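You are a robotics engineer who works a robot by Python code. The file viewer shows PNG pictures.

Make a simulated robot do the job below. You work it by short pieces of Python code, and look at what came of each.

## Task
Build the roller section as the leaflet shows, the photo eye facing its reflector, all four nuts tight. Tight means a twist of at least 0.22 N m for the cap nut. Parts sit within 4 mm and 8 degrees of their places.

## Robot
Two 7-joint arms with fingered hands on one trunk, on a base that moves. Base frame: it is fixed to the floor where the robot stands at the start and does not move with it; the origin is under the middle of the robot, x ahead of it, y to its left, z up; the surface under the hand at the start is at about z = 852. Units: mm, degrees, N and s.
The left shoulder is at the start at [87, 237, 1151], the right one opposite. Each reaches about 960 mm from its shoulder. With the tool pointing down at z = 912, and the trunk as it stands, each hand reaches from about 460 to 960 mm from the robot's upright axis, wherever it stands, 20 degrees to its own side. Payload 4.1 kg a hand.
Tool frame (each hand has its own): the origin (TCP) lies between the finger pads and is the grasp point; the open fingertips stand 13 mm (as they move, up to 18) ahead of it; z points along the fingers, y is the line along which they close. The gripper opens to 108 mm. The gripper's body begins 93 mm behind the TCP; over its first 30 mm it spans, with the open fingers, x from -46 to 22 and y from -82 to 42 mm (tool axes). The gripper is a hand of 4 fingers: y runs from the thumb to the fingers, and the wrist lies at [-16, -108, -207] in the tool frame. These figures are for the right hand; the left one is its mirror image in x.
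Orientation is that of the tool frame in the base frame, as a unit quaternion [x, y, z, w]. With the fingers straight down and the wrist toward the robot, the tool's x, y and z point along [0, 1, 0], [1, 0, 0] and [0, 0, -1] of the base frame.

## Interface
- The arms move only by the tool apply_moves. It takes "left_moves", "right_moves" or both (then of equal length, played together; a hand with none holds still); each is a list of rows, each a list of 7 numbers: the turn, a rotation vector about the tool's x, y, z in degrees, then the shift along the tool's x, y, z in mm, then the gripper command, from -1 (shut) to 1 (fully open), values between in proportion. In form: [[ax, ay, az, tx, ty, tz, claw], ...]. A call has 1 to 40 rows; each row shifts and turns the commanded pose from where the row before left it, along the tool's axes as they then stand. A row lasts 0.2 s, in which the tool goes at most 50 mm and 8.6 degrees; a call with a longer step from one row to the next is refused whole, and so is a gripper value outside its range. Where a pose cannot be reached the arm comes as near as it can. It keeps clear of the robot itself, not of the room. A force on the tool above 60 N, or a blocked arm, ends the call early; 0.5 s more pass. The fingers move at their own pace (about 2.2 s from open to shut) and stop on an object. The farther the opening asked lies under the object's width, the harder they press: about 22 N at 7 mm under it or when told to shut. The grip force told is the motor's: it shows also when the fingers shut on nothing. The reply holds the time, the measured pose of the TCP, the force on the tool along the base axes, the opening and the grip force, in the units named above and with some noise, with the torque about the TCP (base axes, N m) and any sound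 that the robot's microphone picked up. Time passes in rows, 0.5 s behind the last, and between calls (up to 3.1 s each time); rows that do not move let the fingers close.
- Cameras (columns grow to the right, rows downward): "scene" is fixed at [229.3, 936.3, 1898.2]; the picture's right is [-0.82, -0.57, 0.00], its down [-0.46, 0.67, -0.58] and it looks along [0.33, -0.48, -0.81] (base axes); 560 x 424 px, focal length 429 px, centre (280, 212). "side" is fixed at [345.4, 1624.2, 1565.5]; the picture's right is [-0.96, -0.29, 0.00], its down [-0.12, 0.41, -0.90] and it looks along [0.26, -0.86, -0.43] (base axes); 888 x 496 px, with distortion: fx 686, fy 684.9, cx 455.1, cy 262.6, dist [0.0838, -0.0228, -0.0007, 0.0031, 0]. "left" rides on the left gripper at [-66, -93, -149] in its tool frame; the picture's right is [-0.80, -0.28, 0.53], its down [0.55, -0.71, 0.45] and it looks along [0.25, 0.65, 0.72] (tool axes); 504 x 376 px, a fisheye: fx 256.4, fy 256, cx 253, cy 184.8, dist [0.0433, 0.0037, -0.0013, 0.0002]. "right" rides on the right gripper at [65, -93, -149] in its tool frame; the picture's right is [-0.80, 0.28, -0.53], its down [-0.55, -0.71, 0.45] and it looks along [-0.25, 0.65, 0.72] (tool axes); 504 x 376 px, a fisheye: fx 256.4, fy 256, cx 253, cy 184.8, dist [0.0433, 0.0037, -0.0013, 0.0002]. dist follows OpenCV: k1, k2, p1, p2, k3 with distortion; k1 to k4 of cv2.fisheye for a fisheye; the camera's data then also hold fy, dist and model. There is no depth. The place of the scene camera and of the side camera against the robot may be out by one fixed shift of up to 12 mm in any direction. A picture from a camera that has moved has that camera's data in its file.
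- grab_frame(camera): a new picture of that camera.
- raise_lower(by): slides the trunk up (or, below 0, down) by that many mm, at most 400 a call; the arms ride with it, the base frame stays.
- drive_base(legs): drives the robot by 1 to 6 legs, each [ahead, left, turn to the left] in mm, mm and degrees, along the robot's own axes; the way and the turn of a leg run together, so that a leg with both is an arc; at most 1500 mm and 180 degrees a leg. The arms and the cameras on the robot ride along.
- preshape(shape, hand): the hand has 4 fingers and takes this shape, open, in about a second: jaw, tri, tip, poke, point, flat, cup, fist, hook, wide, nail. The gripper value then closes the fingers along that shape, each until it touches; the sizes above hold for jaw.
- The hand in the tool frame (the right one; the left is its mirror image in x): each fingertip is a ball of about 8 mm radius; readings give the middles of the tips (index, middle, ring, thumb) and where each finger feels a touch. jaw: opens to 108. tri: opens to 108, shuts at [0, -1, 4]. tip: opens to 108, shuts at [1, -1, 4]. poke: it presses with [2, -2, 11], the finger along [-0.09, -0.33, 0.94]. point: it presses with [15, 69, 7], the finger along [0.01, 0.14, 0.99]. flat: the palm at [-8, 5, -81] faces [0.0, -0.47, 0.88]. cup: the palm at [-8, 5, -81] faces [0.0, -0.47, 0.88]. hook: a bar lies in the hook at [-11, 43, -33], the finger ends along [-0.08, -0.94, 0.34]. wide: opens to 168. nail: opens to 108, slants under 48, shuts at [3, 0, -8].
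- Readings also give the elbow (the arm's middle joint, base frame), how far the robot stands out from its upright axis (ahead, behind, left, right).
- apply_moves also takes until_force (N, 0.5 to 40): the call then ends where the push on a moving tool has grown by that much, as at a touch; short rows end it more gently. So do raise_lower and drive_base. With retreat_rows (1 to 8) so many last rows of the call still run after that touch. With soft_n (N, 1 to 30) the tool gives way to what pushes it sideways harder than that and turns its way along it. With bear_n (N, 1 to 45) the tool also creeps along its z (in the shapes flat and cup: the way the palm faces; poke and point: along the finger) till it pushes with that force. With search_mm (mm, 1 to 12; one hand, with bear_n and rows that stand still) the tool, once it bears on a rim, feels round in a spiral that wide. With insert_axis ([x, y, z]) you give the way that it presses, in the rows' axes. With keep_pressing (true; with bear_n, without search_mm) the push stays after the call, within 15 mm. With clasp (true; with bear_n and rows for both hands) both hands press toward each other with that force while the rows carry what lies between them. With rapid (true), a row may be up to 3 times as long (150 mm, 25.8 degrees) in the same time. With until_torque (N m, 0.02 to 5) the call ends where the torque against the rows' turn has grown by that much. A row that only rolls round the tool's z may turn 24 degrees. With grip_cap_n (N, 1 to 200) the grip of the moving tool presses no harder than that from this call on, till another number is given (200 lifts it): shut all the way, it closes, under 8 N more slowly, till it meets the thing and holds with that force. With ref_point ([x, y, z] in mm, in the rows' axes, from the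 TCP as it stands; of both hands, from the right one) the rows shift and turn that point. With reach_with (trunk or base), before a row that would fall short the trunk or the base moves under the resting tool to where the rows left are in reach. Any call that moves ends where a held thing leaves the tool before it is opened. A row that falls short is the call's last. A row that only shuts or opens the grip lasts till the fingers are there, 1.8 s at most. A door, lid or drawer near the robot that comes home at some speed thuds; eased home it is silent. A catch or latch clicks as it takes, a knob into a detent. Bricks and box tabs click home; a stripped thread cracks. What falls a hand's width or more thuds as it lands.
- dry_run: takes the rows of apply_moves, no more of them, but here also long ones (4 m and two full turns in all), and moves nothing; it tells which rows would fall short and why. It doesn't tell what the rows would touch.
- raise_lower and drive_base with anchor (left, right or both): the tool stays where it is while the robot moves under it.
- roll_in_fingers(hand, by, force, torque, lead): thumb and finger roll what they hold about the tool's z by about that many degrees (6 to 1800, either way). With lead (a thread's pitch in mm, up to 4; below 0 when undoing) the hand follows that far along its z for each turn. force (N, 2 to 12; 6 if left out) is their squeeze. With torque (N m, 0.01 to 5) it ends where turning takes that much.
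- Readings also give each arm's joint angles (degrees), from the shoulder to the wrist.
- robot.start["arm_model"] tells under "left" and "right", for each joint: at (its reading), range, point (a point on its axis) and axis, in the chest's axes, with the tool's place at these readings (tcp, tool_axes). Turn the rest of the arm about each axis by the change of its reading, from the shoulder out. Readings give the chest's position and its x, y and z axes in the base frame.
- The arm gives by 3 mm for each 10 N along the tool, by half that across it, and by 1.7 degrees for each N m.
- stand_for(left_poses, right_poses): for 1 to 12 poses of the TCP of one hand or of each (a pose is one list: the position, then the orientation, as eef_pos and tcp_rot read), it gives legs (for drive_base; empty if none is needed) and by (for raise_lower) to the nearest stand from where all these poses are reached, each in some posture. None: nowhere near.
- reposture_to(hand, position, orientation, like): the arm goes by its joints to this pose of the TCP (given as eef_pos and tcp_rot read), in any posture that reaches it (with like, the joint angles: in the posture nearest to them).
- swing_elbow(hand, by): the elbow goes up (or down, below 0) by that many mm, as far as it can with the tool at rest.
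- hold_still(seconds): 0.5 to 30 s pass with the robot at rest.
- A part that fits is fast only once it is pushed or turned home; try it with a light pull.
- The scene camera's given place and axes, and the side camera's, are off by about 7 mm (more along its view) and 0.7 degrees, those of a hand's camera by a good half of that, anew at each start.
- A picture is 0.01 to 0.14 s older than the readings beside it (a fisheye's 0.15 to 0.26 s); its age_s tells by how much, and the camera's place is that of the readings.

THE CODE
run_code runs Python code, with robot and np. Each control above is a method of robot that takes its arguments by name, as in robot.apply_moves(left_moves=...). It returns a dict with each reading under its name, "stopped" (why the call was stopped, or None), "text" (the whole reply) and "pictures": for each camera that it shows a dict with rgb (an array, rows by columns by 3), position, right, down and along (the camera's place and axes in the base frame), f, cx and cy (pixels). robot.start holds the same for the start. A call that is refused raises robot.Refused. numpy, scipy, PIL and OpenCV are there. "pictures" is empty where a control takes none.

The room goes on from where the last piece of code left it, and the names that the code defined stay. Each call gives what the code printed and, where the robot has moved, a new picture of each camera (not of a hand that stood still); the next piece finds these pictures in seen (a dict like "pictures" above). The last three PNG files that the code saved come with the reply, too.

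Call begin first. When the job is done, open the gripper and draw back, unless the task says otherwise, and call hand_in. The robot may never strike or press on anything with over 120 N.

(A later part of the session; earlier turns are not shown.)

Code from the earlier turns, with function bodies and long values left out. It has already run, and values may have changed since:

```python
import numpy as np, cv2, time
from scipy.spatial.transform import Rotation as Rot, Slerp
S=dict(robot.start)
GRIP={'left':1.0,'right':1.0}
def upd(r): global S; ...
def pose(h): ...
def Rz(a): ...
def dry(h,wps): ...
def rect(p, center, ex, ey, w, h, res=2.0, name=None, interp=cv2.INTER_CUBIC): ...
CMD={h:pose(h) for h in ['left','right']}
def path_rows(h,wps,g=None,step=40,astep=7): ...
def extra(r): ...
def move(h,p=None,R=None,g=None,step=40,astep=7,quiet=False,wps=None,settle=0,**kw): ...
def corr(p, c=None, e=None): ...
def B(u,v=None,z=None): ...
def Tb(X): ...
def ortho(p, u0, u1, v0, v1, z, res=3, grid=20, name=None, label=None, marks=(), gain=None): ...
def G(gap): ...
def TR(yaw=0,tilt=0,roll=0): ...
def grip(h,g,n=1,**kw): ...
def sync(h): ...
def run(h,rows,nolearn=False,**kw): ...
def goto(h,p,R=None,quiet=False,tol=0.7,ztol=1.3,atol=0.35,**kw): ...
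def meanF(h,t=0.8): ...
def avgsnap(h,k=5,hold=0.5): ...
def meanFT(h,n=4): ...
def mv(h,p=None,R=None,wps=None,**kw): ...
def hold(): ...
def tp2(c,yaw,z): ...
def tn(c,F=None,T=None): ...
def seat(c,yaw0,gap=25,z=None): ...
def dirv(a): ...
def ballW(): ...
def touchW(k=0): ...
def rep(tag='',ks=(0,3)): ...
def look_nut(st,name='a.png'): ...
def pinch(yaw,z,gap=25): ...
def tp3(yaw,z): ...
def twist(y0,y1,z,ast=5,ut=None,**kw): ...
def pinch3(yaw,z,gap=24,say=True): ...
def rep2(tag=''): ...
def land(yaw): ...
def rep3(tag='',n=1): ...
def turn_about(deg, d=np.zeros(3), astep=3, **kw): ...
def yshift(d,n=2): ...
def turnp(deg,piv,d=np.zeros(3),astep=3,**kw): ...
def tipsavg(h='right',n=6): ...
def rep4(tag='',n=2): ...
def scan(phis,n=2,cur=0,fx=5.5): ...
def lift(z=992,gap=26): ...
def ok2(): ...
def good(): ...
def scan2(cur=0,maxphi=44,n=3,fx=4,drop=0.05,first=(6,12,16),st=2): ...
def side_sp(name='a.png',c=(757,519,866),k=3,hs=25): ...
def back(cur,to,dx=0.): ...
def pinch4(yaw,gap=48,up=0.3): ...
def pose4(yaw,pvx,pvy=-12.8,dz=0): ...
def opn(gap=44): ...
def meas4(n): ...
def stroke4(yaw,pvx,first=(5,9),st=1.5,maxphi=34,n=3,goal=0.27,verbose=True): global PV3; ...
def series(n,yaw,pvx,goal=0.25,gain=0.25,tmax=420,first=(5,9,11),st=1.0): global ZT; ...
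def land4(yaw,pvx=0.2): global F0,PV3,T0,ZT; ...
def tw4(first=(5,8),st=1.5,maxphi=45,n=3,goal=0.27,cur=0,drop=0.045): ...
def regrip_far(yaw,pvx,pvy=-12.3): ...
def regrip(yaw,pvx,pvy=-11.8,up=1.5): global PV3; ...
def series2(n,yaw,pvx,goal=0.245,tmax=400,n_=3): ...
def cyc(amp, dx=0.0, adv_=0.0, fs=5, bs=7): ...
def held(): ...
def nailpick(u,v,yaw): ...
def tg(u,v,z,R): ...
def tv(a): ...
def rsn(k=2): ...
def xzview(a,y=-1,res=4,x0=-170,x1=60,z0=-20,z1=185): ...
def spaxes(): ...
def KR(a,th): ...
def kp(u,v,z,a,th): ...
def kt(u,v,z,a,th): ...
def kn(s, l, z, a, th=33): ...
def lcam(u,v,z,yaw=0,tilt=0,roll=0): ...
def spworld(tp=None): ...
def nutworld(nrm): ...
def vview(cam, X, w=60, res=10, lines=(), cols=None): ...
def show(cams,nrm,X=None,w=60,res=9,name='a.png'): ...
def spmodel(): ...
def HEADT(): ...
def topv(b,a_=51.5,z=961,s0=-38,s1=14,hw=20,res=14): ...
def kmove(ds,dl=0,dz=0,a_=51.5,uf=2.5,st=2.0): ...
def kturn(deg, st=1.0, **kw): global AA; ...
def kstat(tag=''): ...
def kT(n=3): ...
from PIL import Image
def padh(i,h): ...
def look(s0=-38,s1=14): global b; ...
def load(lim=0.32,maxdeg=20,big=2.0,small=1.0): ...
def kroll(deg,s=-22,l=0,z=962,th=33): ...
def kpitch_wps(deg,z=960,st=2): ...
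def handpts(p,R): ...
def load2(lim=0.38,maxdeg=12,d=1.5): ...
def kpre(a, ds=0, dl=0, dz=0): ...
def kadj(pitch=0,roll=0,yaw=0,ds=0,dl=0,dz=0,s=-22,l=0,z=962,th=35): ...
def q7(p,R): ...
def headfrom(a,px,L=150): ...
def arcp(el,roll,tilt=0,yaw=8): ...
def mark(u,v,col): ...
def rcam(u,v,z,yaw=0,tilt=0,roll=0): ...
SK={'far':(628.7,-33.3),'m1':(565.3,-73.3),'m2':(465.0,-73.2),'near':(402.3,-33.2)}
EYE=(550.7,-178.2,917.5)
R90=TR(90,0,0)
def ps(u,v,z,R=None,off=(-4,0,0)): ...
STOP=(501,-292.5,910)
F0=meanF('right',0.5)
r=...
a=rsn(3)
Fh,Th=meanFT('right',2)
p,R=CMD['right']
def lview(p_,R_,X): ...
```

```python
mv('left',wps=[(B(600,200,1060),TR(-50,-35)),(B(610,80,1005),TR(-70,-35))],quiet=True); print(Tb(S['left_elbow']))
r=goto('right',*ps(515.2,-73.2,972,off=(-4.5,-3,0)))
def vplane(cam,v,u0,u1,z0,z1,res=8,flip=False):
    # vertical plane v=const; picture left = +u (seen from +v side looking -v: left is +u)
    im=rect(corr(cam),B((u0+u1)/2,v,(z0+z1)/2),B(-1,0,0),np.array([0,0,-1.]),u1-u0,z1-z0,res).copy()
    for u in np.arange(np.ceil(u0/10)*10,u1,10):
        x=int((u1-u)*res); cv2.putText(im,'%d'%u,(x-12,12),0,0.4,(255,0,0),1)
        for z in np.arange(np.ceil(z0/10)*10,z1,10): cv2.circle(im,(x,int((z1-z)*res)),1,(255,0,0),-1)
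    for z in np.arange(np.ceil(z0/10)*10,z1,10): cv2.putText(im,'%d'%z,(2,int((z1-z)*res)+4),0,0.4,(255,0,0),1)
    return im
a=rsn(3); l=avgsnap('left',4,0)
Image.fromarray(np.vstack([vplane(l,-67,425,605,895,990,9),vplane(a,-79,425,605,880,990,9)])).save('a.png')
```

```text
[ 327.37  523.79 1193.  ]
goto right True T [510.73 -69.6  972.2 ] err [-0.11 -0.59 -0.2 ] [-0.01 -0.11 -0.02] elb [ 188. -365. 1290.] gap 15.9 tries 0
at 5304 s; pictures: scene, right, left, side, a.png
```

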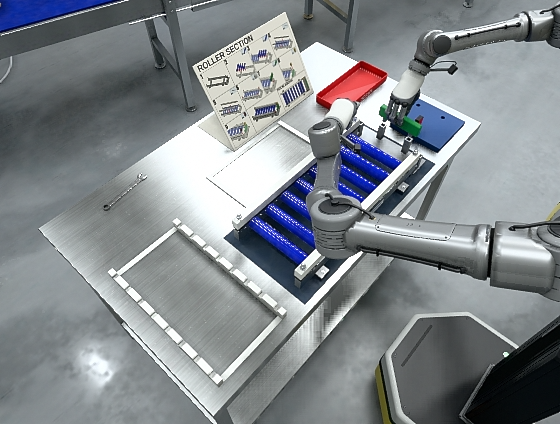

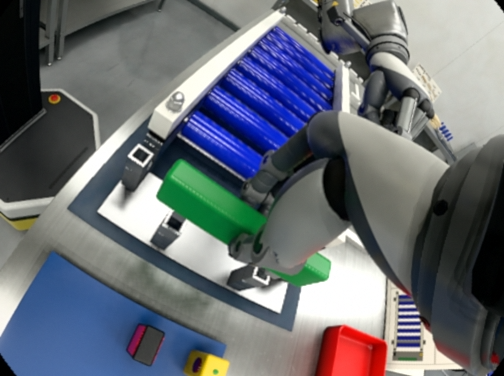

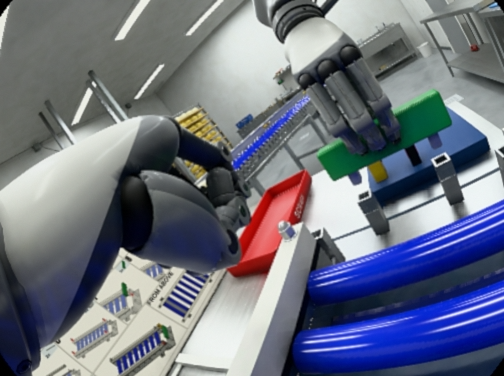

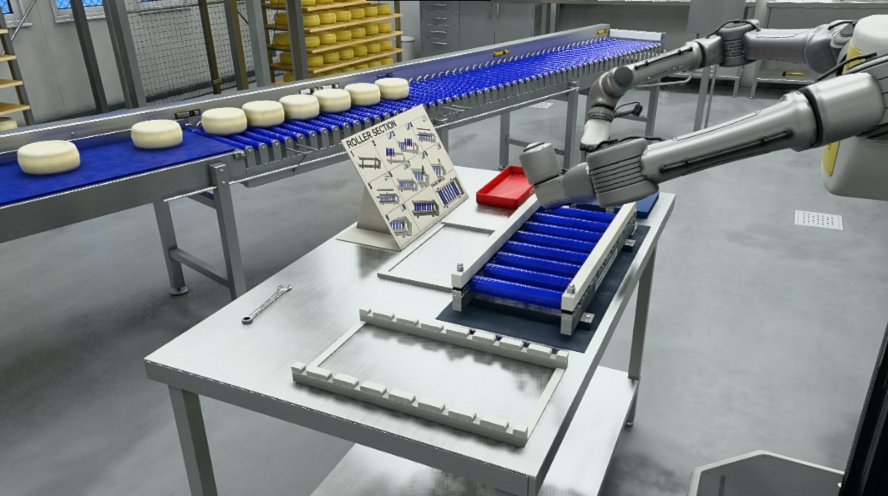

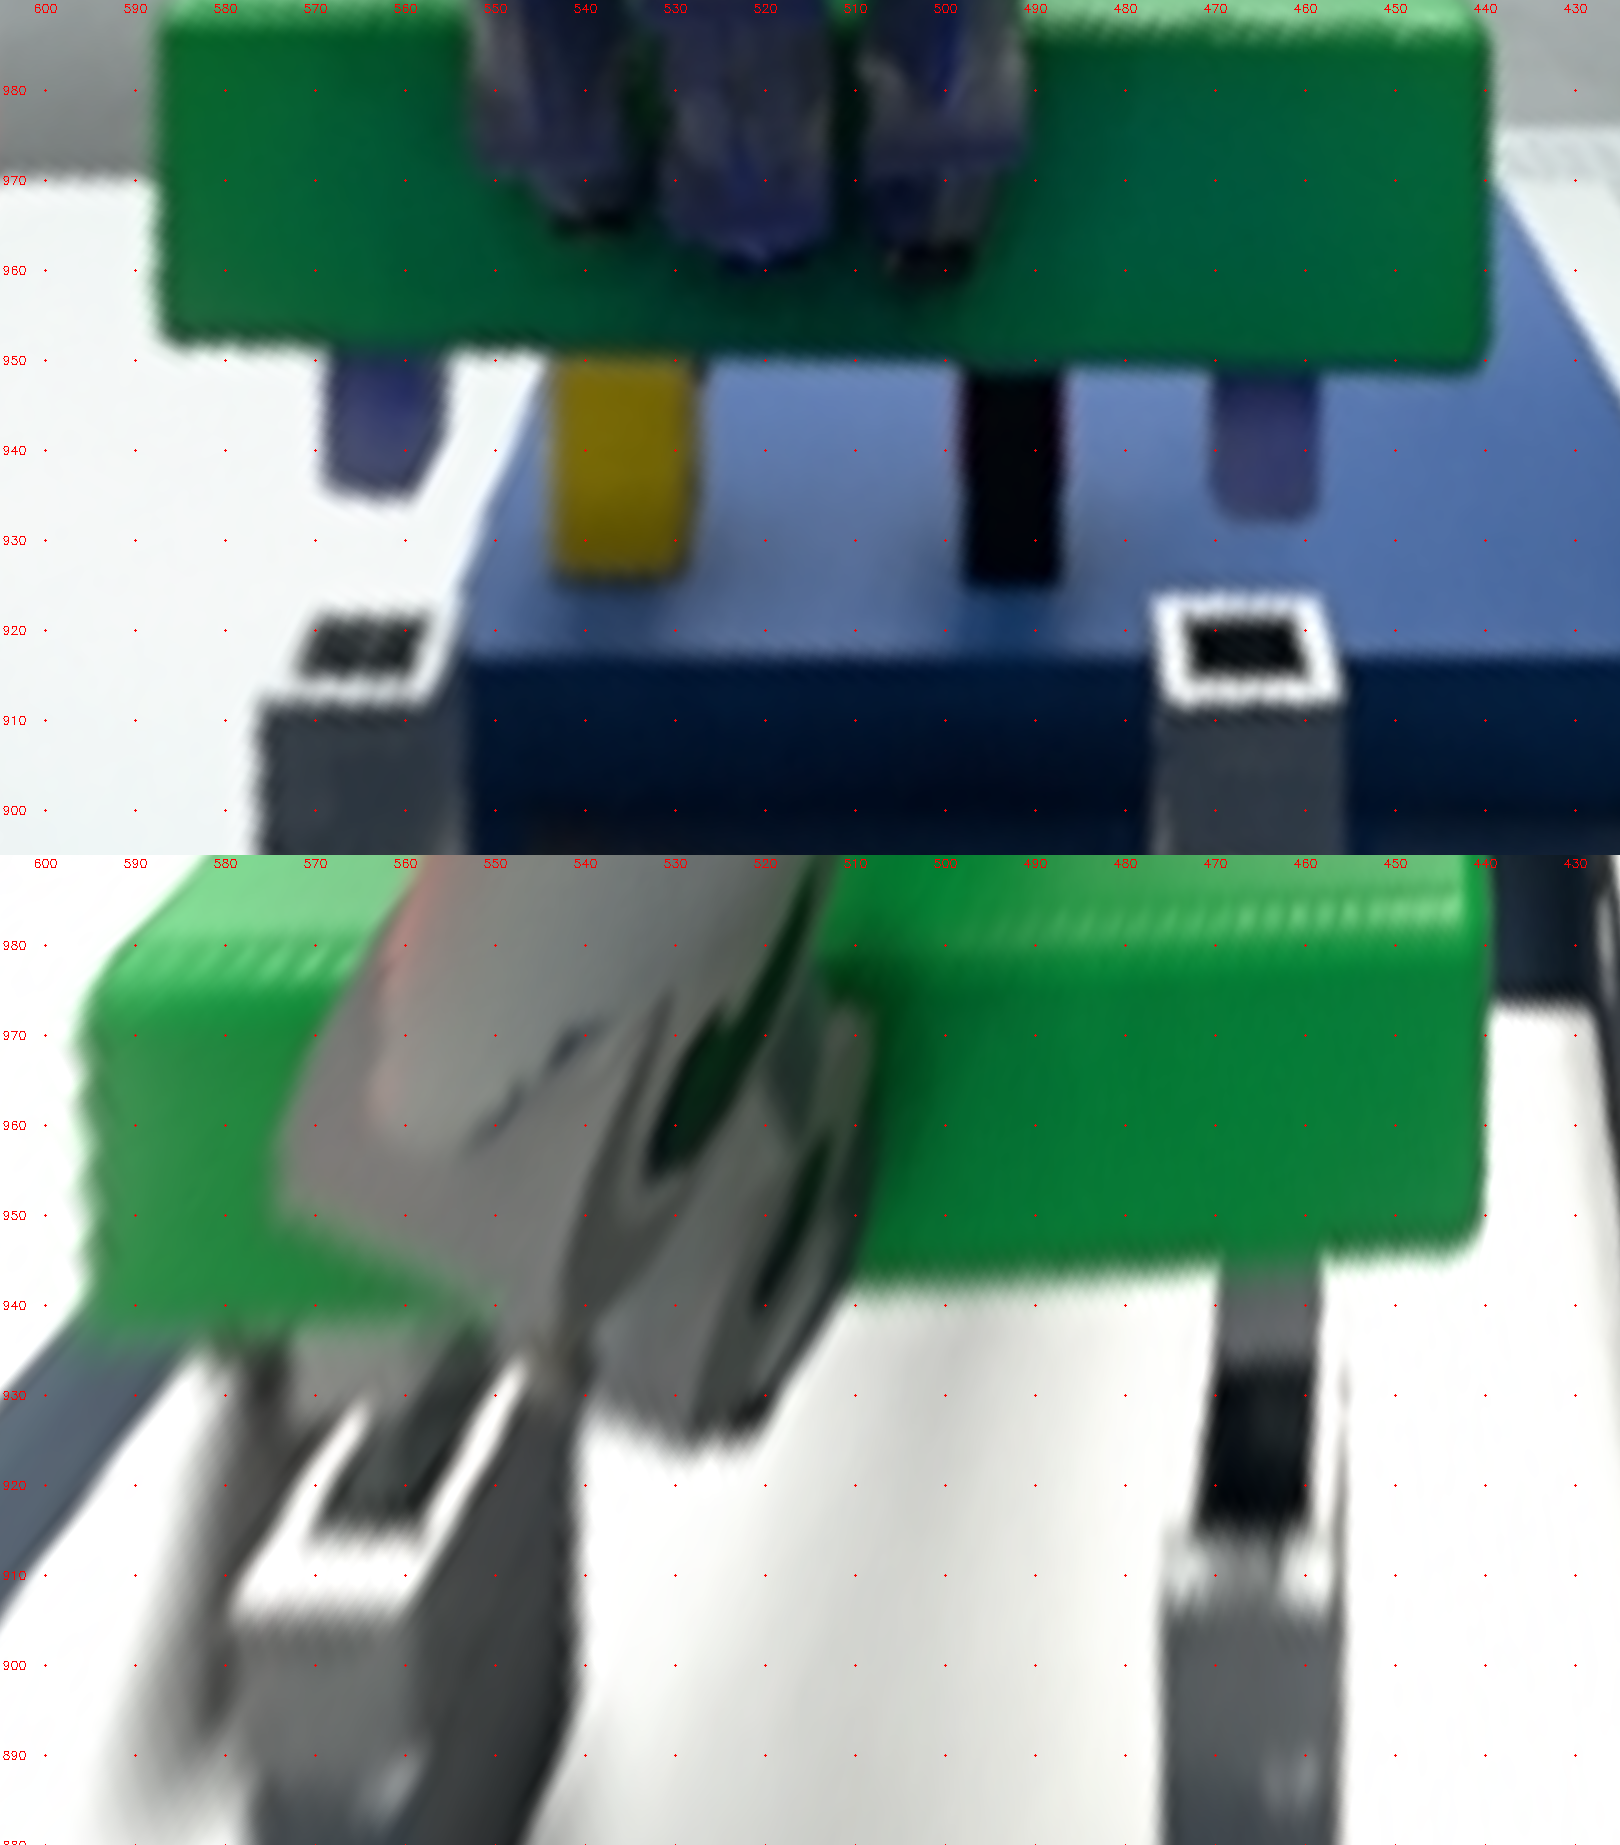

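```python
def adj(du=0,dv=0,dz=0,yaw=0,about=None,ru=0,rv=0,h='right',fine_=True):
    p,R=pose(h) if False else CMD[h]
    X=p if about is None else B(*about)
    Q=Rz(yaw)*Rot.from_rotvec(B(ru,rv,0)*np.pi/180)
    pt=X+Q.apply(p-X)+B(du,dv,dz); Rt=Q*R
    return goto(h,pt,Rt,tol=0.5,ztol=1.0,atol=0.25,step=4,astep=2) if fine_ else move(h,pt,Rt,step=4,astep=2,quiet=True)
sync('right')
adj(1.8,1.95,-13,1.9,about=(514,-75,932))
a=rsn(3); l=avgsnap('left',4,0)
Image.fromarray(np.vstack([vplane(l,-67,425,605,895,980,9),vplane(a,-79,425,605,890,980,9)])).save('a.png')
```

```text
goto right True T [512.31 -67.87 958.9 ] err [0.05 0.1  0.3 ] [-0.12  0.01 -0.17] elb [ 195. -358. 1276.] gap 15.0 tries 4
at 5308 s; pictures: scene, right, side, a.png
```

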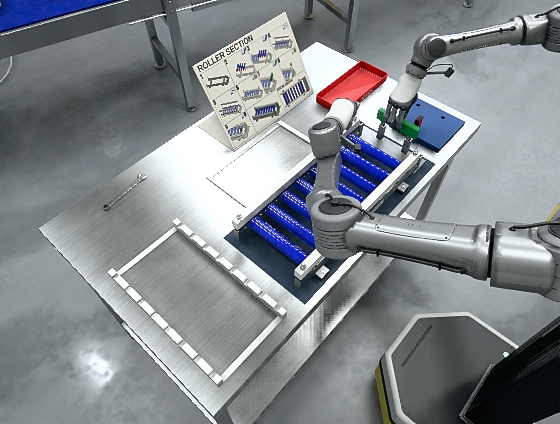

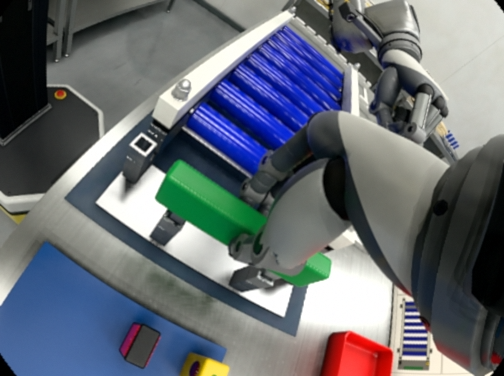

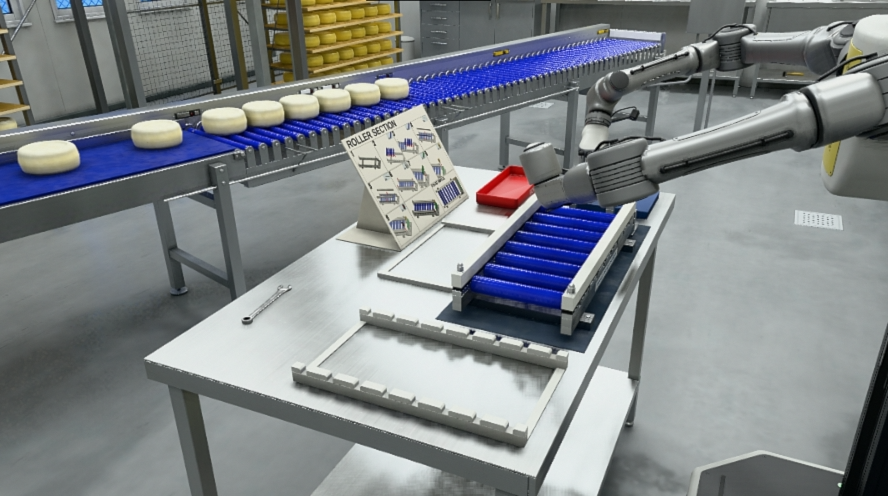

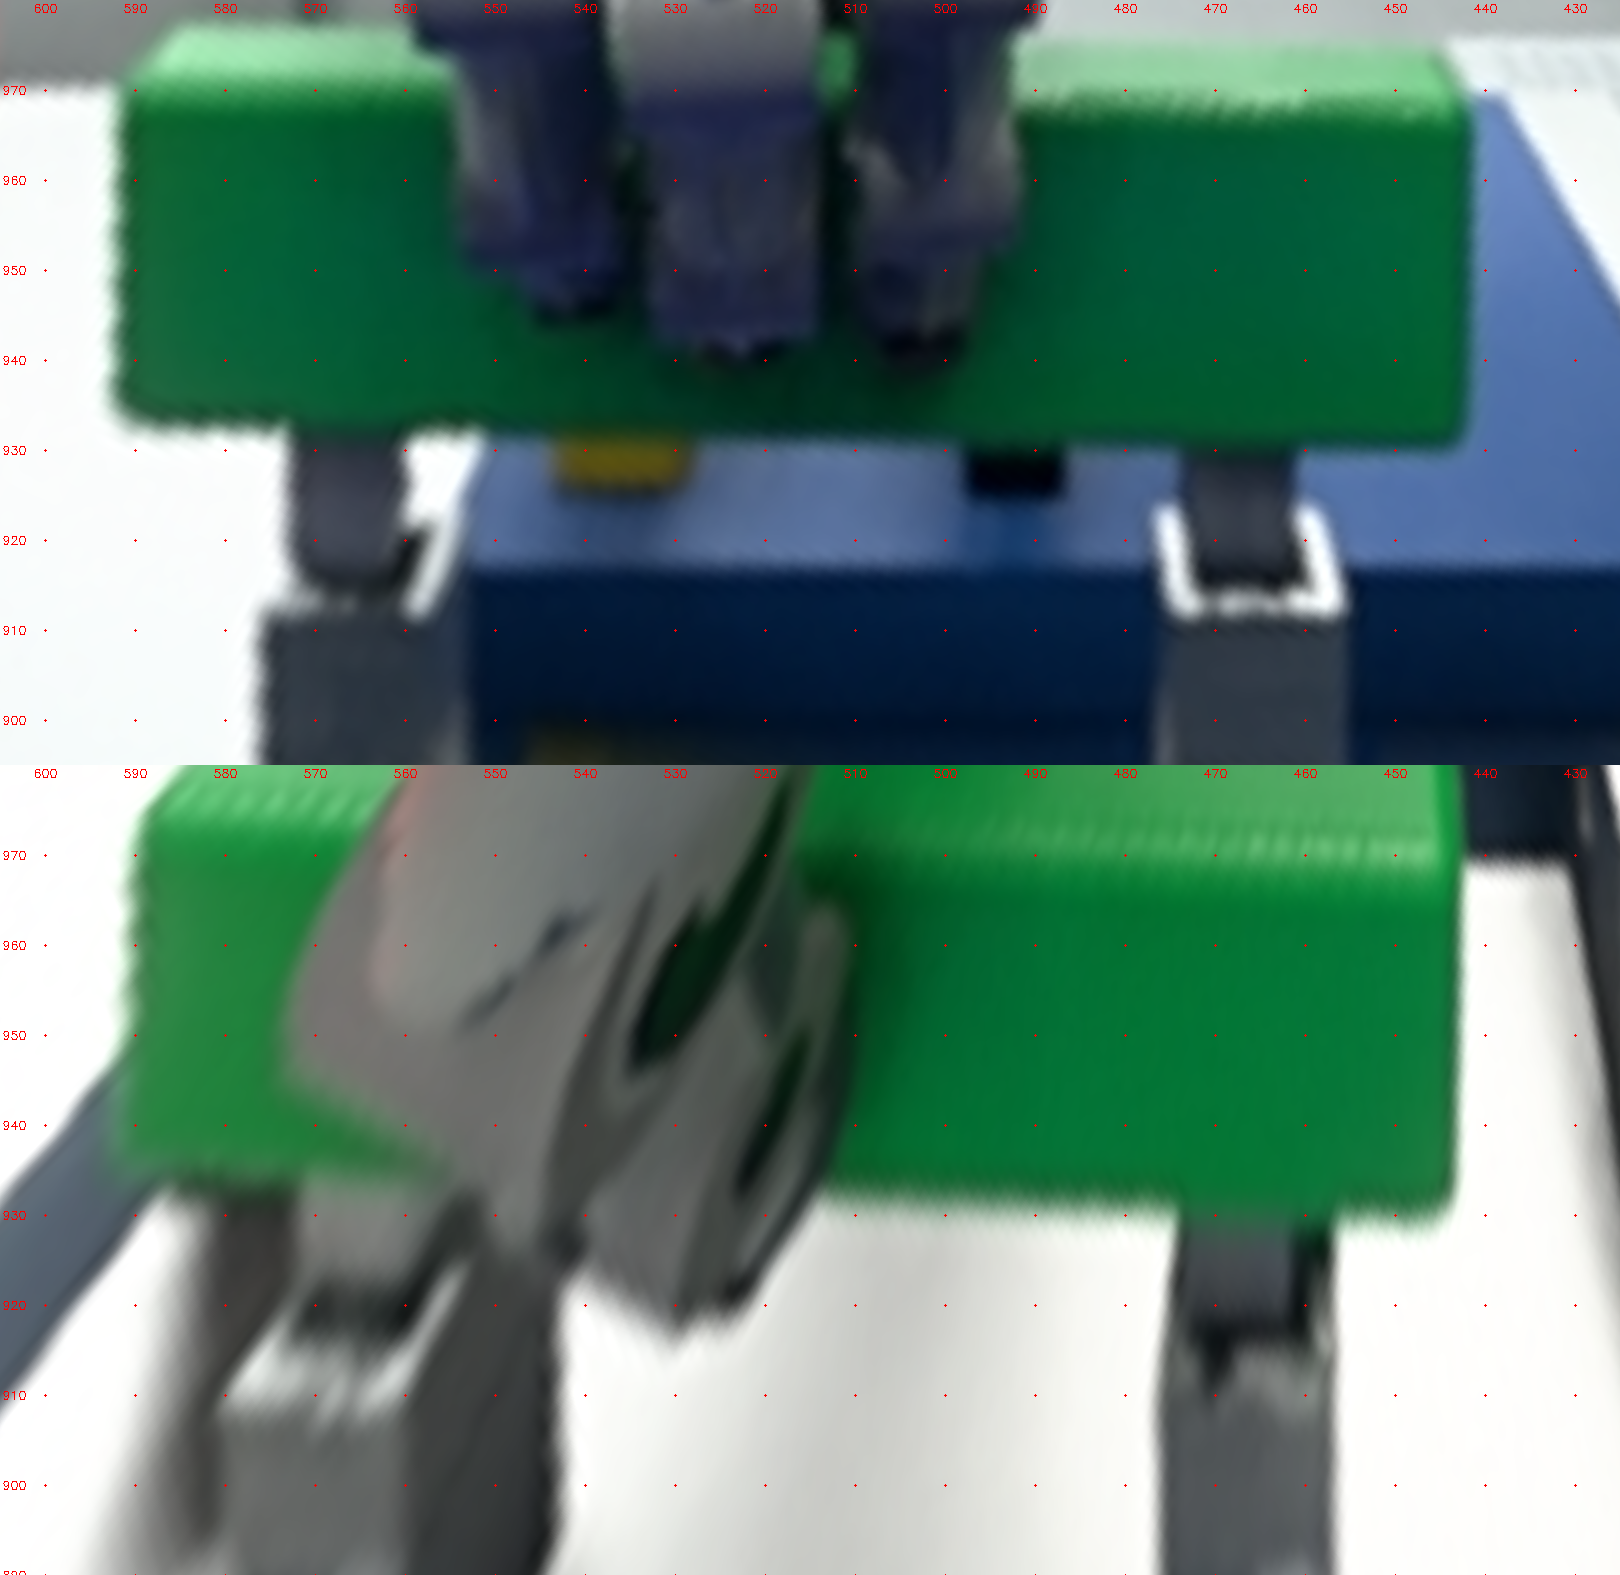

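```python
print(meanF('right',0.5)-Fh)
sync('right')
adj(-1.3,-1.1,0.5,-0.45,about=(515,-73,915),rv=0.8)
print(meanF('right',0.5)-Fh)
p,R=CMD['right']
r=run('right',path_rows('right',[(p+[0,0,-22],R)],step=1.5),nolearn=True,until_force=4); print(r['stopped'],extra(r),Tb(pose('right')[0]))
print(meanFT('right',2),Fh,hold())
a=rsn(3); l=avgsnap('left',4,0)
Image.fromarray(np.vstack([vplane(l,-67,425,605,895,980,9),vplane(a,-79,425,605,890,980,9)])).save('a.png')
```

```text
[-0.04  0.05  0.29]
goto right True T [511.79 -68.44 960.1 ] err [-0.18 -0.29 -0.67] [ 0.18 -0.13 -0.11] elb [ 197. -356. 1277.] gap 15.0 tries 6
[ 0.01  0.32 -0.25]
stopped in row 15 (right hand): the force on the tool changed by as much as was asked; the commanded pose now lies on the row's line, as far along as the tool got stopped in row 15 (right hand): the force on the tool changed by as much as was asked; the commanded pose now lies on the row's line, as far along as the tool got [511.96 -67.51 942.7 ]
(array([ 0.52, -0.21,  0.02]), array([ 0.01, -0.03, -0.04])) [ 0.07 -0.21 -1.6 ] ([[9.6, 7.4, 3.5], [-8.8, 7.3, 3.7], [-0.7, -12.8, 2.6]], 15.8, 11.7)
at 5318 s; pictures: scene, right, side, a.png
```

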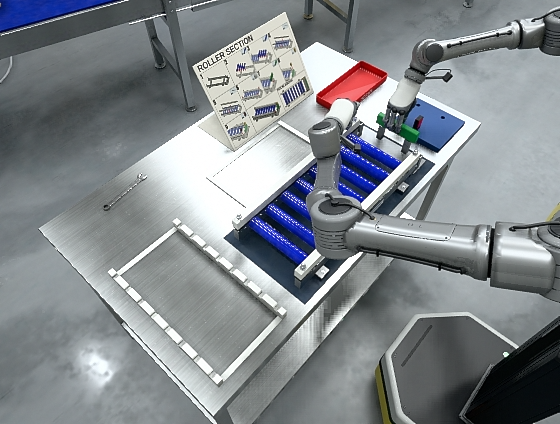

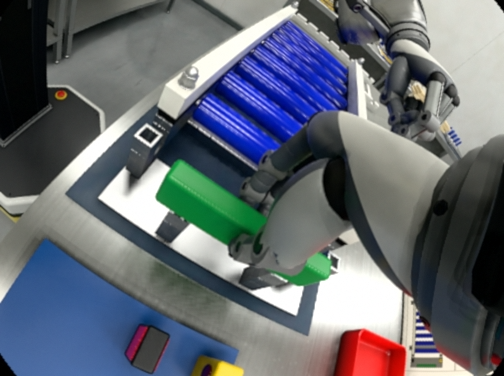

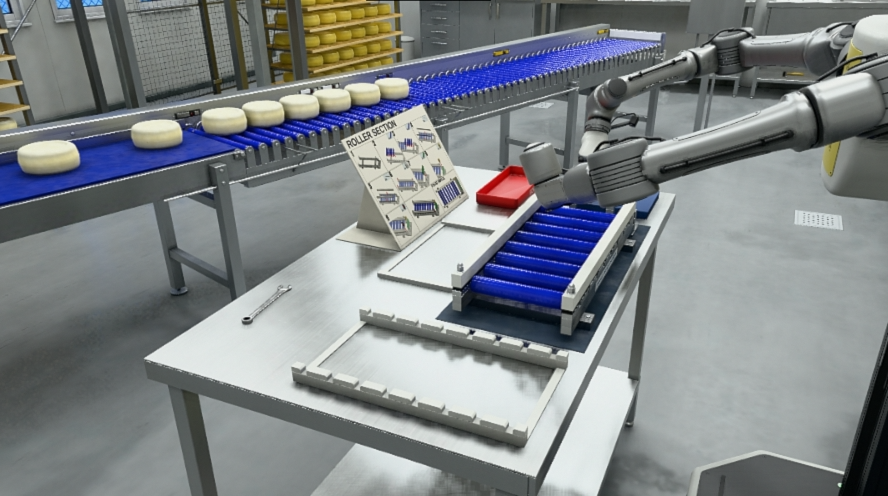

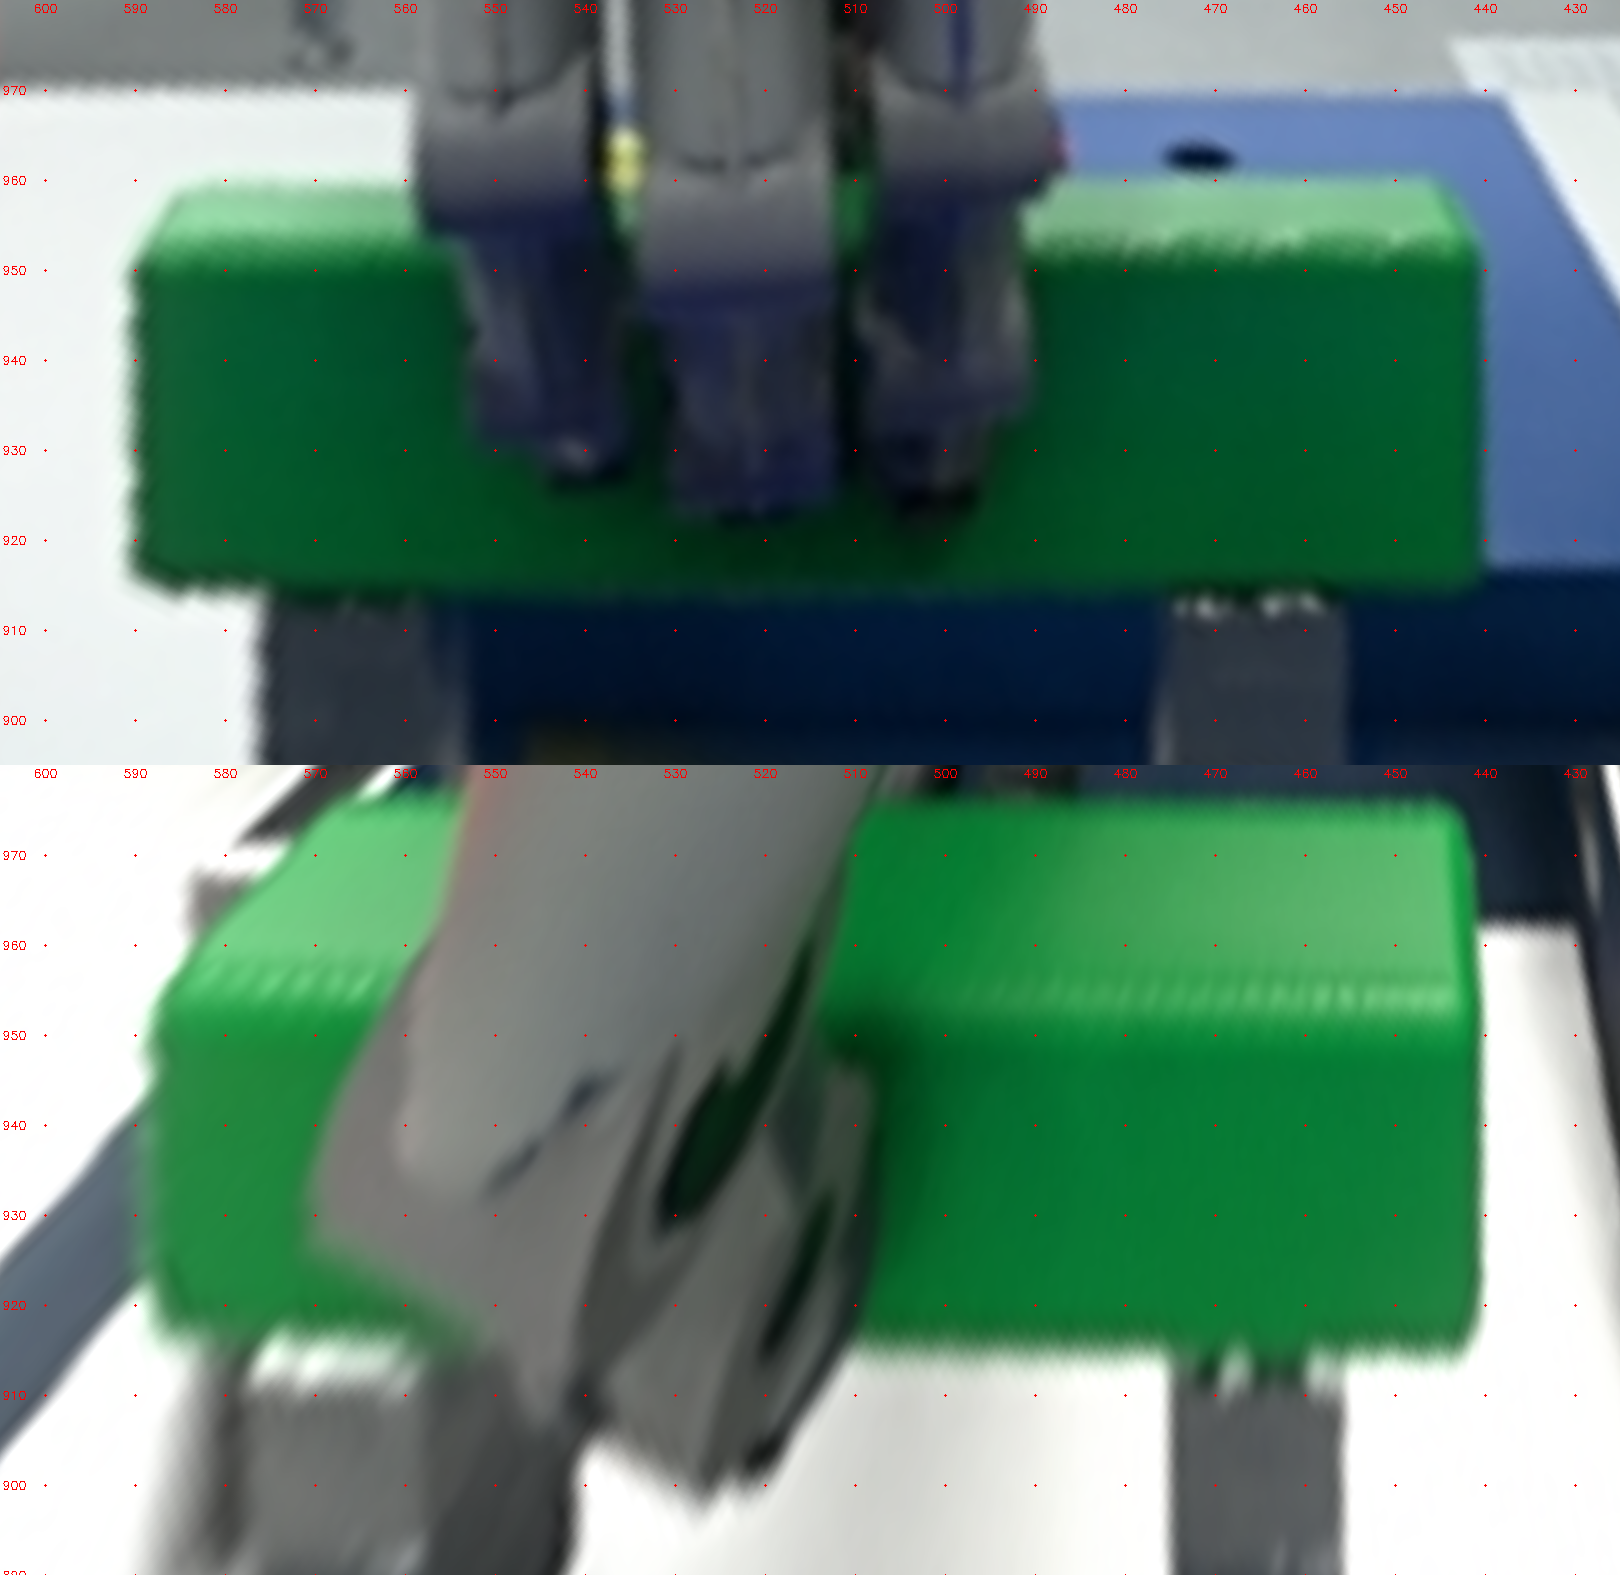

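```python
opn(42); sync('right')
p,R=CMD['right']; move('right',np.r_[p[:2],985],R,step=8,quiet=True)
r=grip('right',-1,2)
def press(u,v,ztop,R,F=12,off=(-3,0,0)):
    mv('right',*ps(u,v,ztop+24,R,off),step=15,quiet=True)
    p,R_=CMD['right']; f0=meanF('right',0.5)
    r=run('right',path_rows('right',[(p+[0,0,-20],R_)],step=2),nolearn=True,until_force=3); z1=pose('right')[0][2]
    r=run('right',[[0,0,0,0,0,0,GRIP['right']]]*6,bear_n=F); z2=pose('right')[0][2]
    print('touch z %.1f pressed z %.1f'%(z1,z2),np.array(S['right_wrist_force'])-f0,extra(r),[k for k in r if 'sound' in k or 'heard' in k],r['text'][-200:] if 'click' in r['text'] else '')
    p,R_=CMD['right']; move('right',np.r_[p[:2],ztop+28],R_,step=8,quiet=True)
press(465,-73.2,954,R90); press(565,-73.2,954,R90)
l=avgsnap('left',4,0.5); a=rsn(3)
Image.fromarray(np.vstack([vplane(l,-67,425,605,895,980,9),vplane(a,-79,425,605,890,980,9)])).save('a.png')
```

```text
right t=5324.9 pos=[ 498.2 -135.   984.6] eul=[ 1.04 -0.06 84.27] F=[0.1, -0.3, -0.5] T=[0.04, -0.01, 0.04] gap=0.1 gf=11.9 elb=[ 193. -364. 1287.] stop=None [[9.3, 3.9, 4.2], [-10.0, 1.7, 3.8], [-27.8, 3.7, 0.9], [2.1, -3.6, 2.8]] 
touch z 968.6 pressed z 968.3 [-0.58  0.78 11.28]  [] 
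touch z 969.0 pressed z 966.4 [-0.88  0.5   8.32]  []
at 5340 s; pictures: scene, right, side, a.png
```

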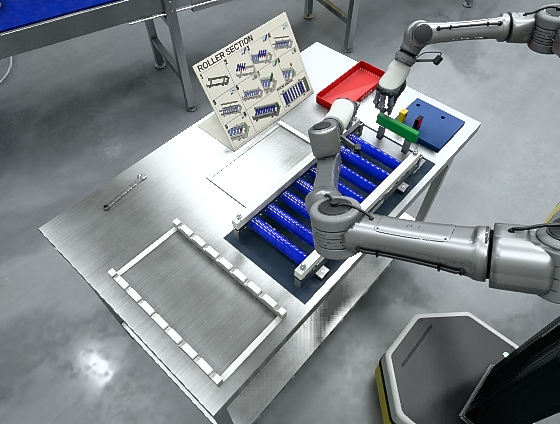

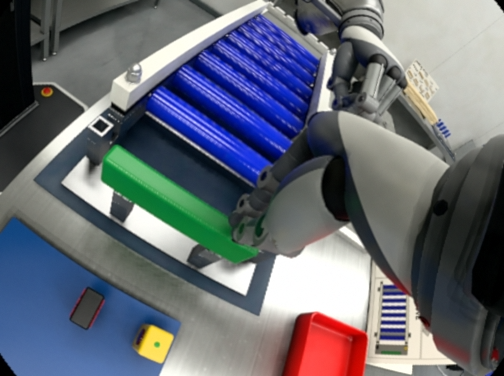

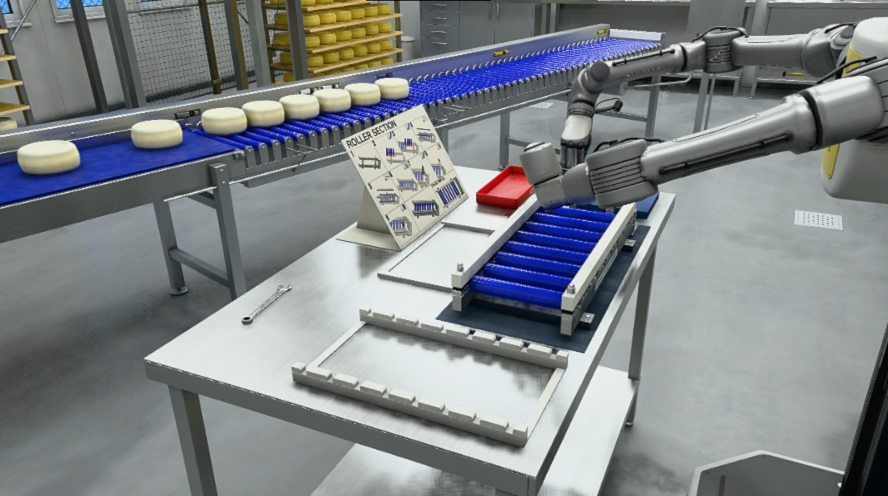

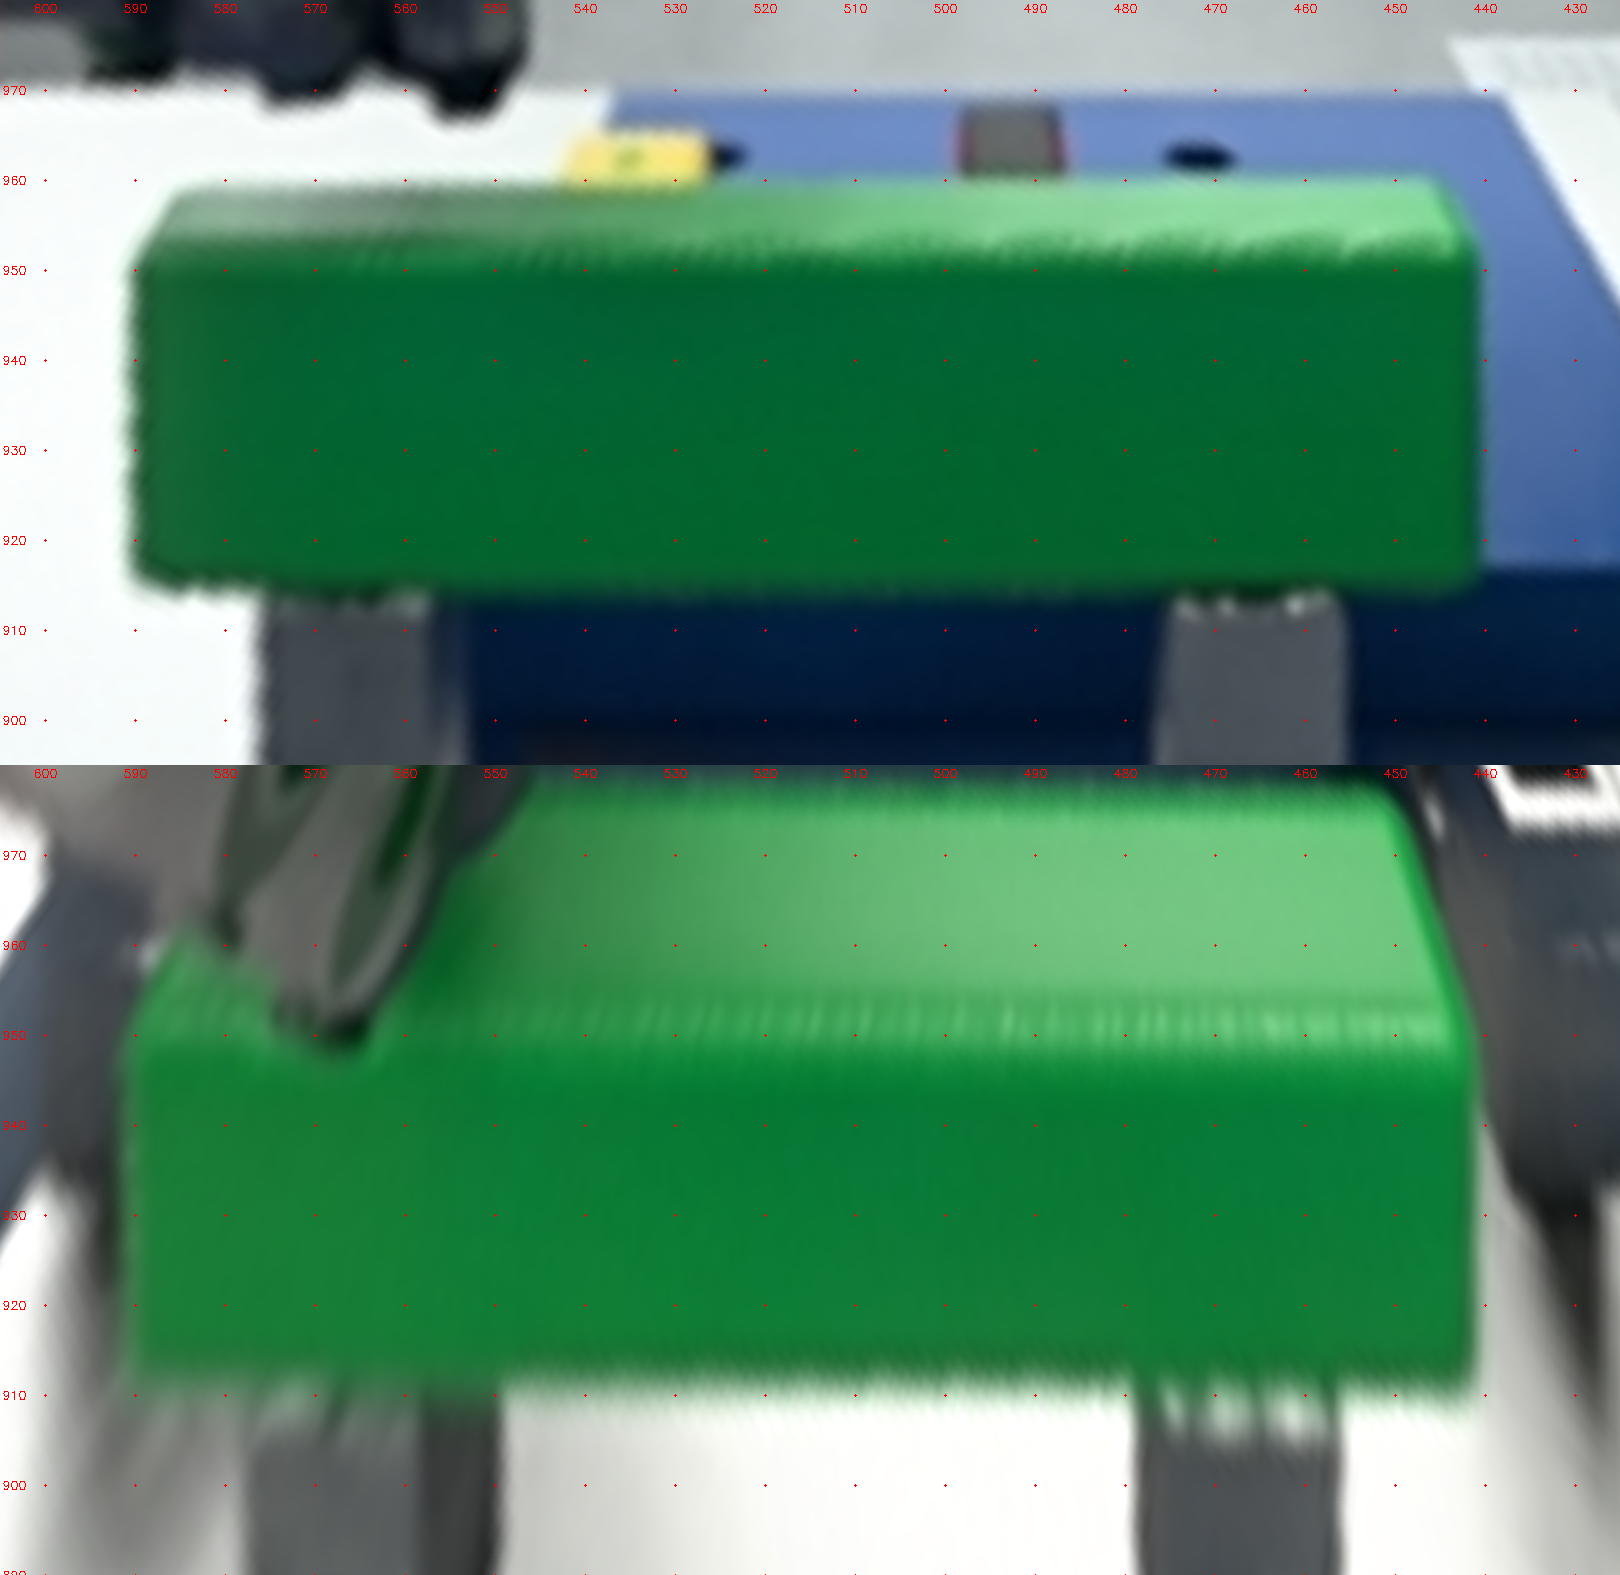

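```python
p,R=CMD['right']; mv('right',np.r_[p[:2],1010],R,step=10,quiet=True)
mv('left',B(620,125,1010),TR(-70,-35),quiet=True)
R0=TR(0,0,0)
mv('right',wps=[(B(555,-180,1010),TR(45)),(B(EYE[0],EYE[1],1000),R0)],quiet=True)
r=upd(robot.preshape(shape='tri',hand='right')); GRIP['right']=1; sync('right')
r=grip('right',G(42),2)
goto('right',B(EYE[0],EYE[1],945),R0)
print(S['right_joint angles'],S['right_fingertips'])
a=rsn(3); ortho(corr(a),470,590,-215,-140,917.5,res=8,grid=10,name='a.png');
```

```text
right t=5351.3 pos=[ 523.  -250.5  996.9] eul=[ 0.17 -0.15 -7.7 ] F=[-0.5, 0.6, -0.2] T=[0.0, 0.0, -0.02] gap=43.1 gf=0.0 elb=[ 116. -405. 1300.] stop=None [[9.2, 27.8, 3.7], [-8.5, 28.1, 4.0], [-26.4, -7.8, -59.6], [-2.5, -29.7, 3.4]] 
goto right True T [ 550.67 -178.43  944.7 ] err [0.06 0.22 0.3 ] [-0.32  0.02  0.  ] elb [ 121. -396. 1265.] gap 43.1 tries 2
[52.2, 72.6, -78.0, 108.1, 35.2, -45.8, 73.3] [[9.2, 27.8, 3.7], [-8.5, 28.1, 4.0], [-26.4, -7.8, -59.6], [-1.9, -29.4, 2.6]]
at 5353 s; pictures: scene, right, left, side, a.png
```

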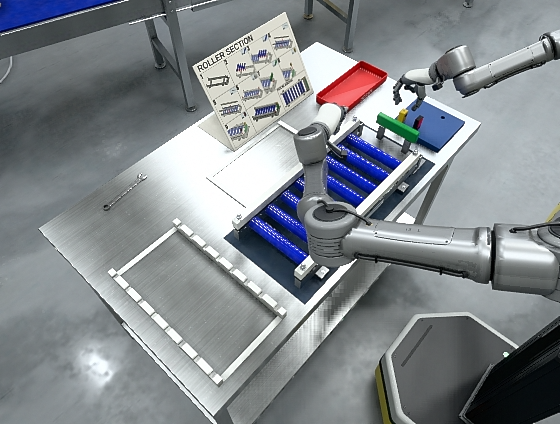

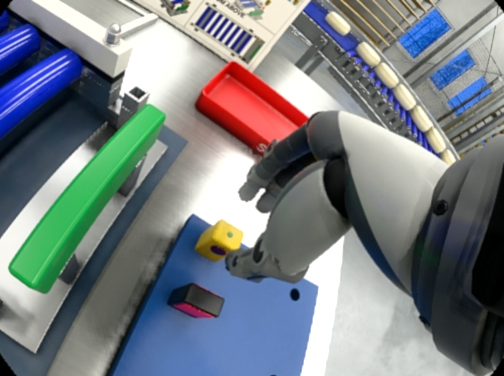

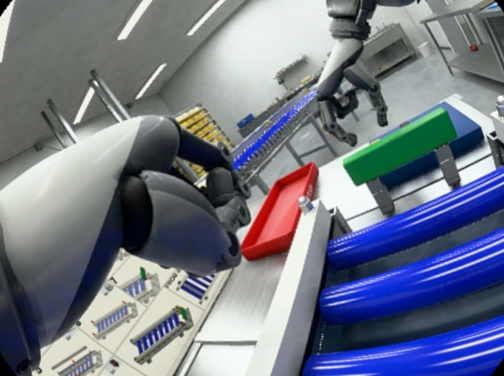

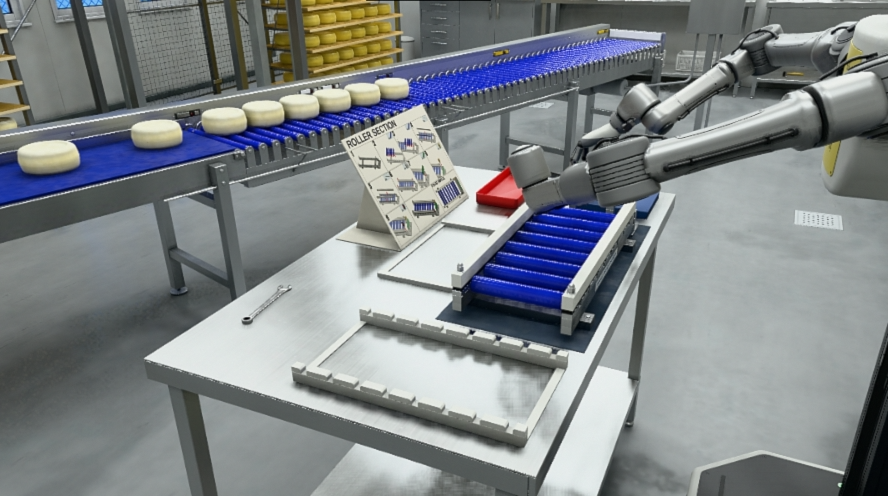

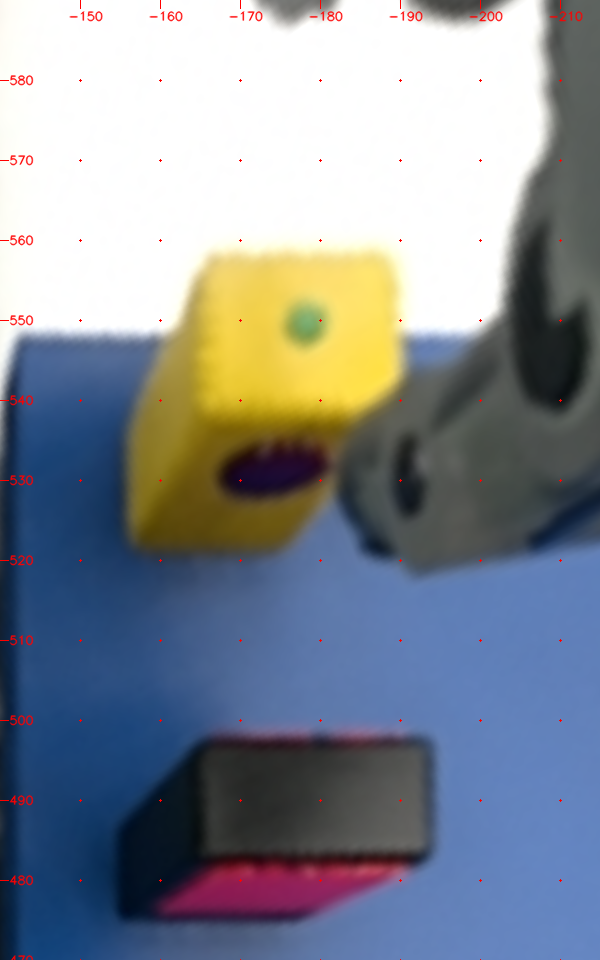

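```python
F0=meanF('right',0.5)
r=mv('right',B(551,-178.4,907),R0,step=5,until_force=4); print(r['stopped'])
if not r['stopped']:
    goto('right',B(551,-178.4,905),R0)
    r=grip('right',-1,3,grip_cap_n=10); print(meanF('right',0.5)-F0,S['right_touch'])
    a=rsn(2); Image.fromarray(vview(a,B(550,-178,895),110,7)[0].astype(np.uint8)).save('a.png')
```

```text
right t=5355.9 pos=[ 520.6 -251.2  907.8] eul=[-0.14 -0.33 -7.7 ] F=[-0.3, 0.0, -0.1] T=[0.02, 0.0, 0.02] gap=43.1 gf=0.1 elb=[ 123. -395. 1241.] stop=None 
None
goto right True T [ 551.28 -178.45  904.5 ] err [-0.27  0.08  0.5 ] [ 0.15 -0.17  0.  ] elb [ 122. -393. 1239.] gap 43.1 tries 0
right t=5358.8 pos=[ 522.5 -250.8  904.9] eul=[-0.09  0.08 -7.7 ] F=[-0.3, -0.9, 0.4] T=[0.02, -0.05, 0.0] gap=15.0 gf=10.1 elb=[ 122. -393. 1239.] stop=None [[9.2, 13.5, 4.6], [-9.8, 14.6, 3.9], [-26.9, -4.7, -68.9], [-1.2, -19.7, 3.6]] 
[1.29 0.11 0.64] [[9.7, 8.0, 5.3], [-8.8, 7.6, 4.5], None, [-0.9, -14.5, 3.4]]
at 5359 s; pictures: scene, right, side, a.png
```

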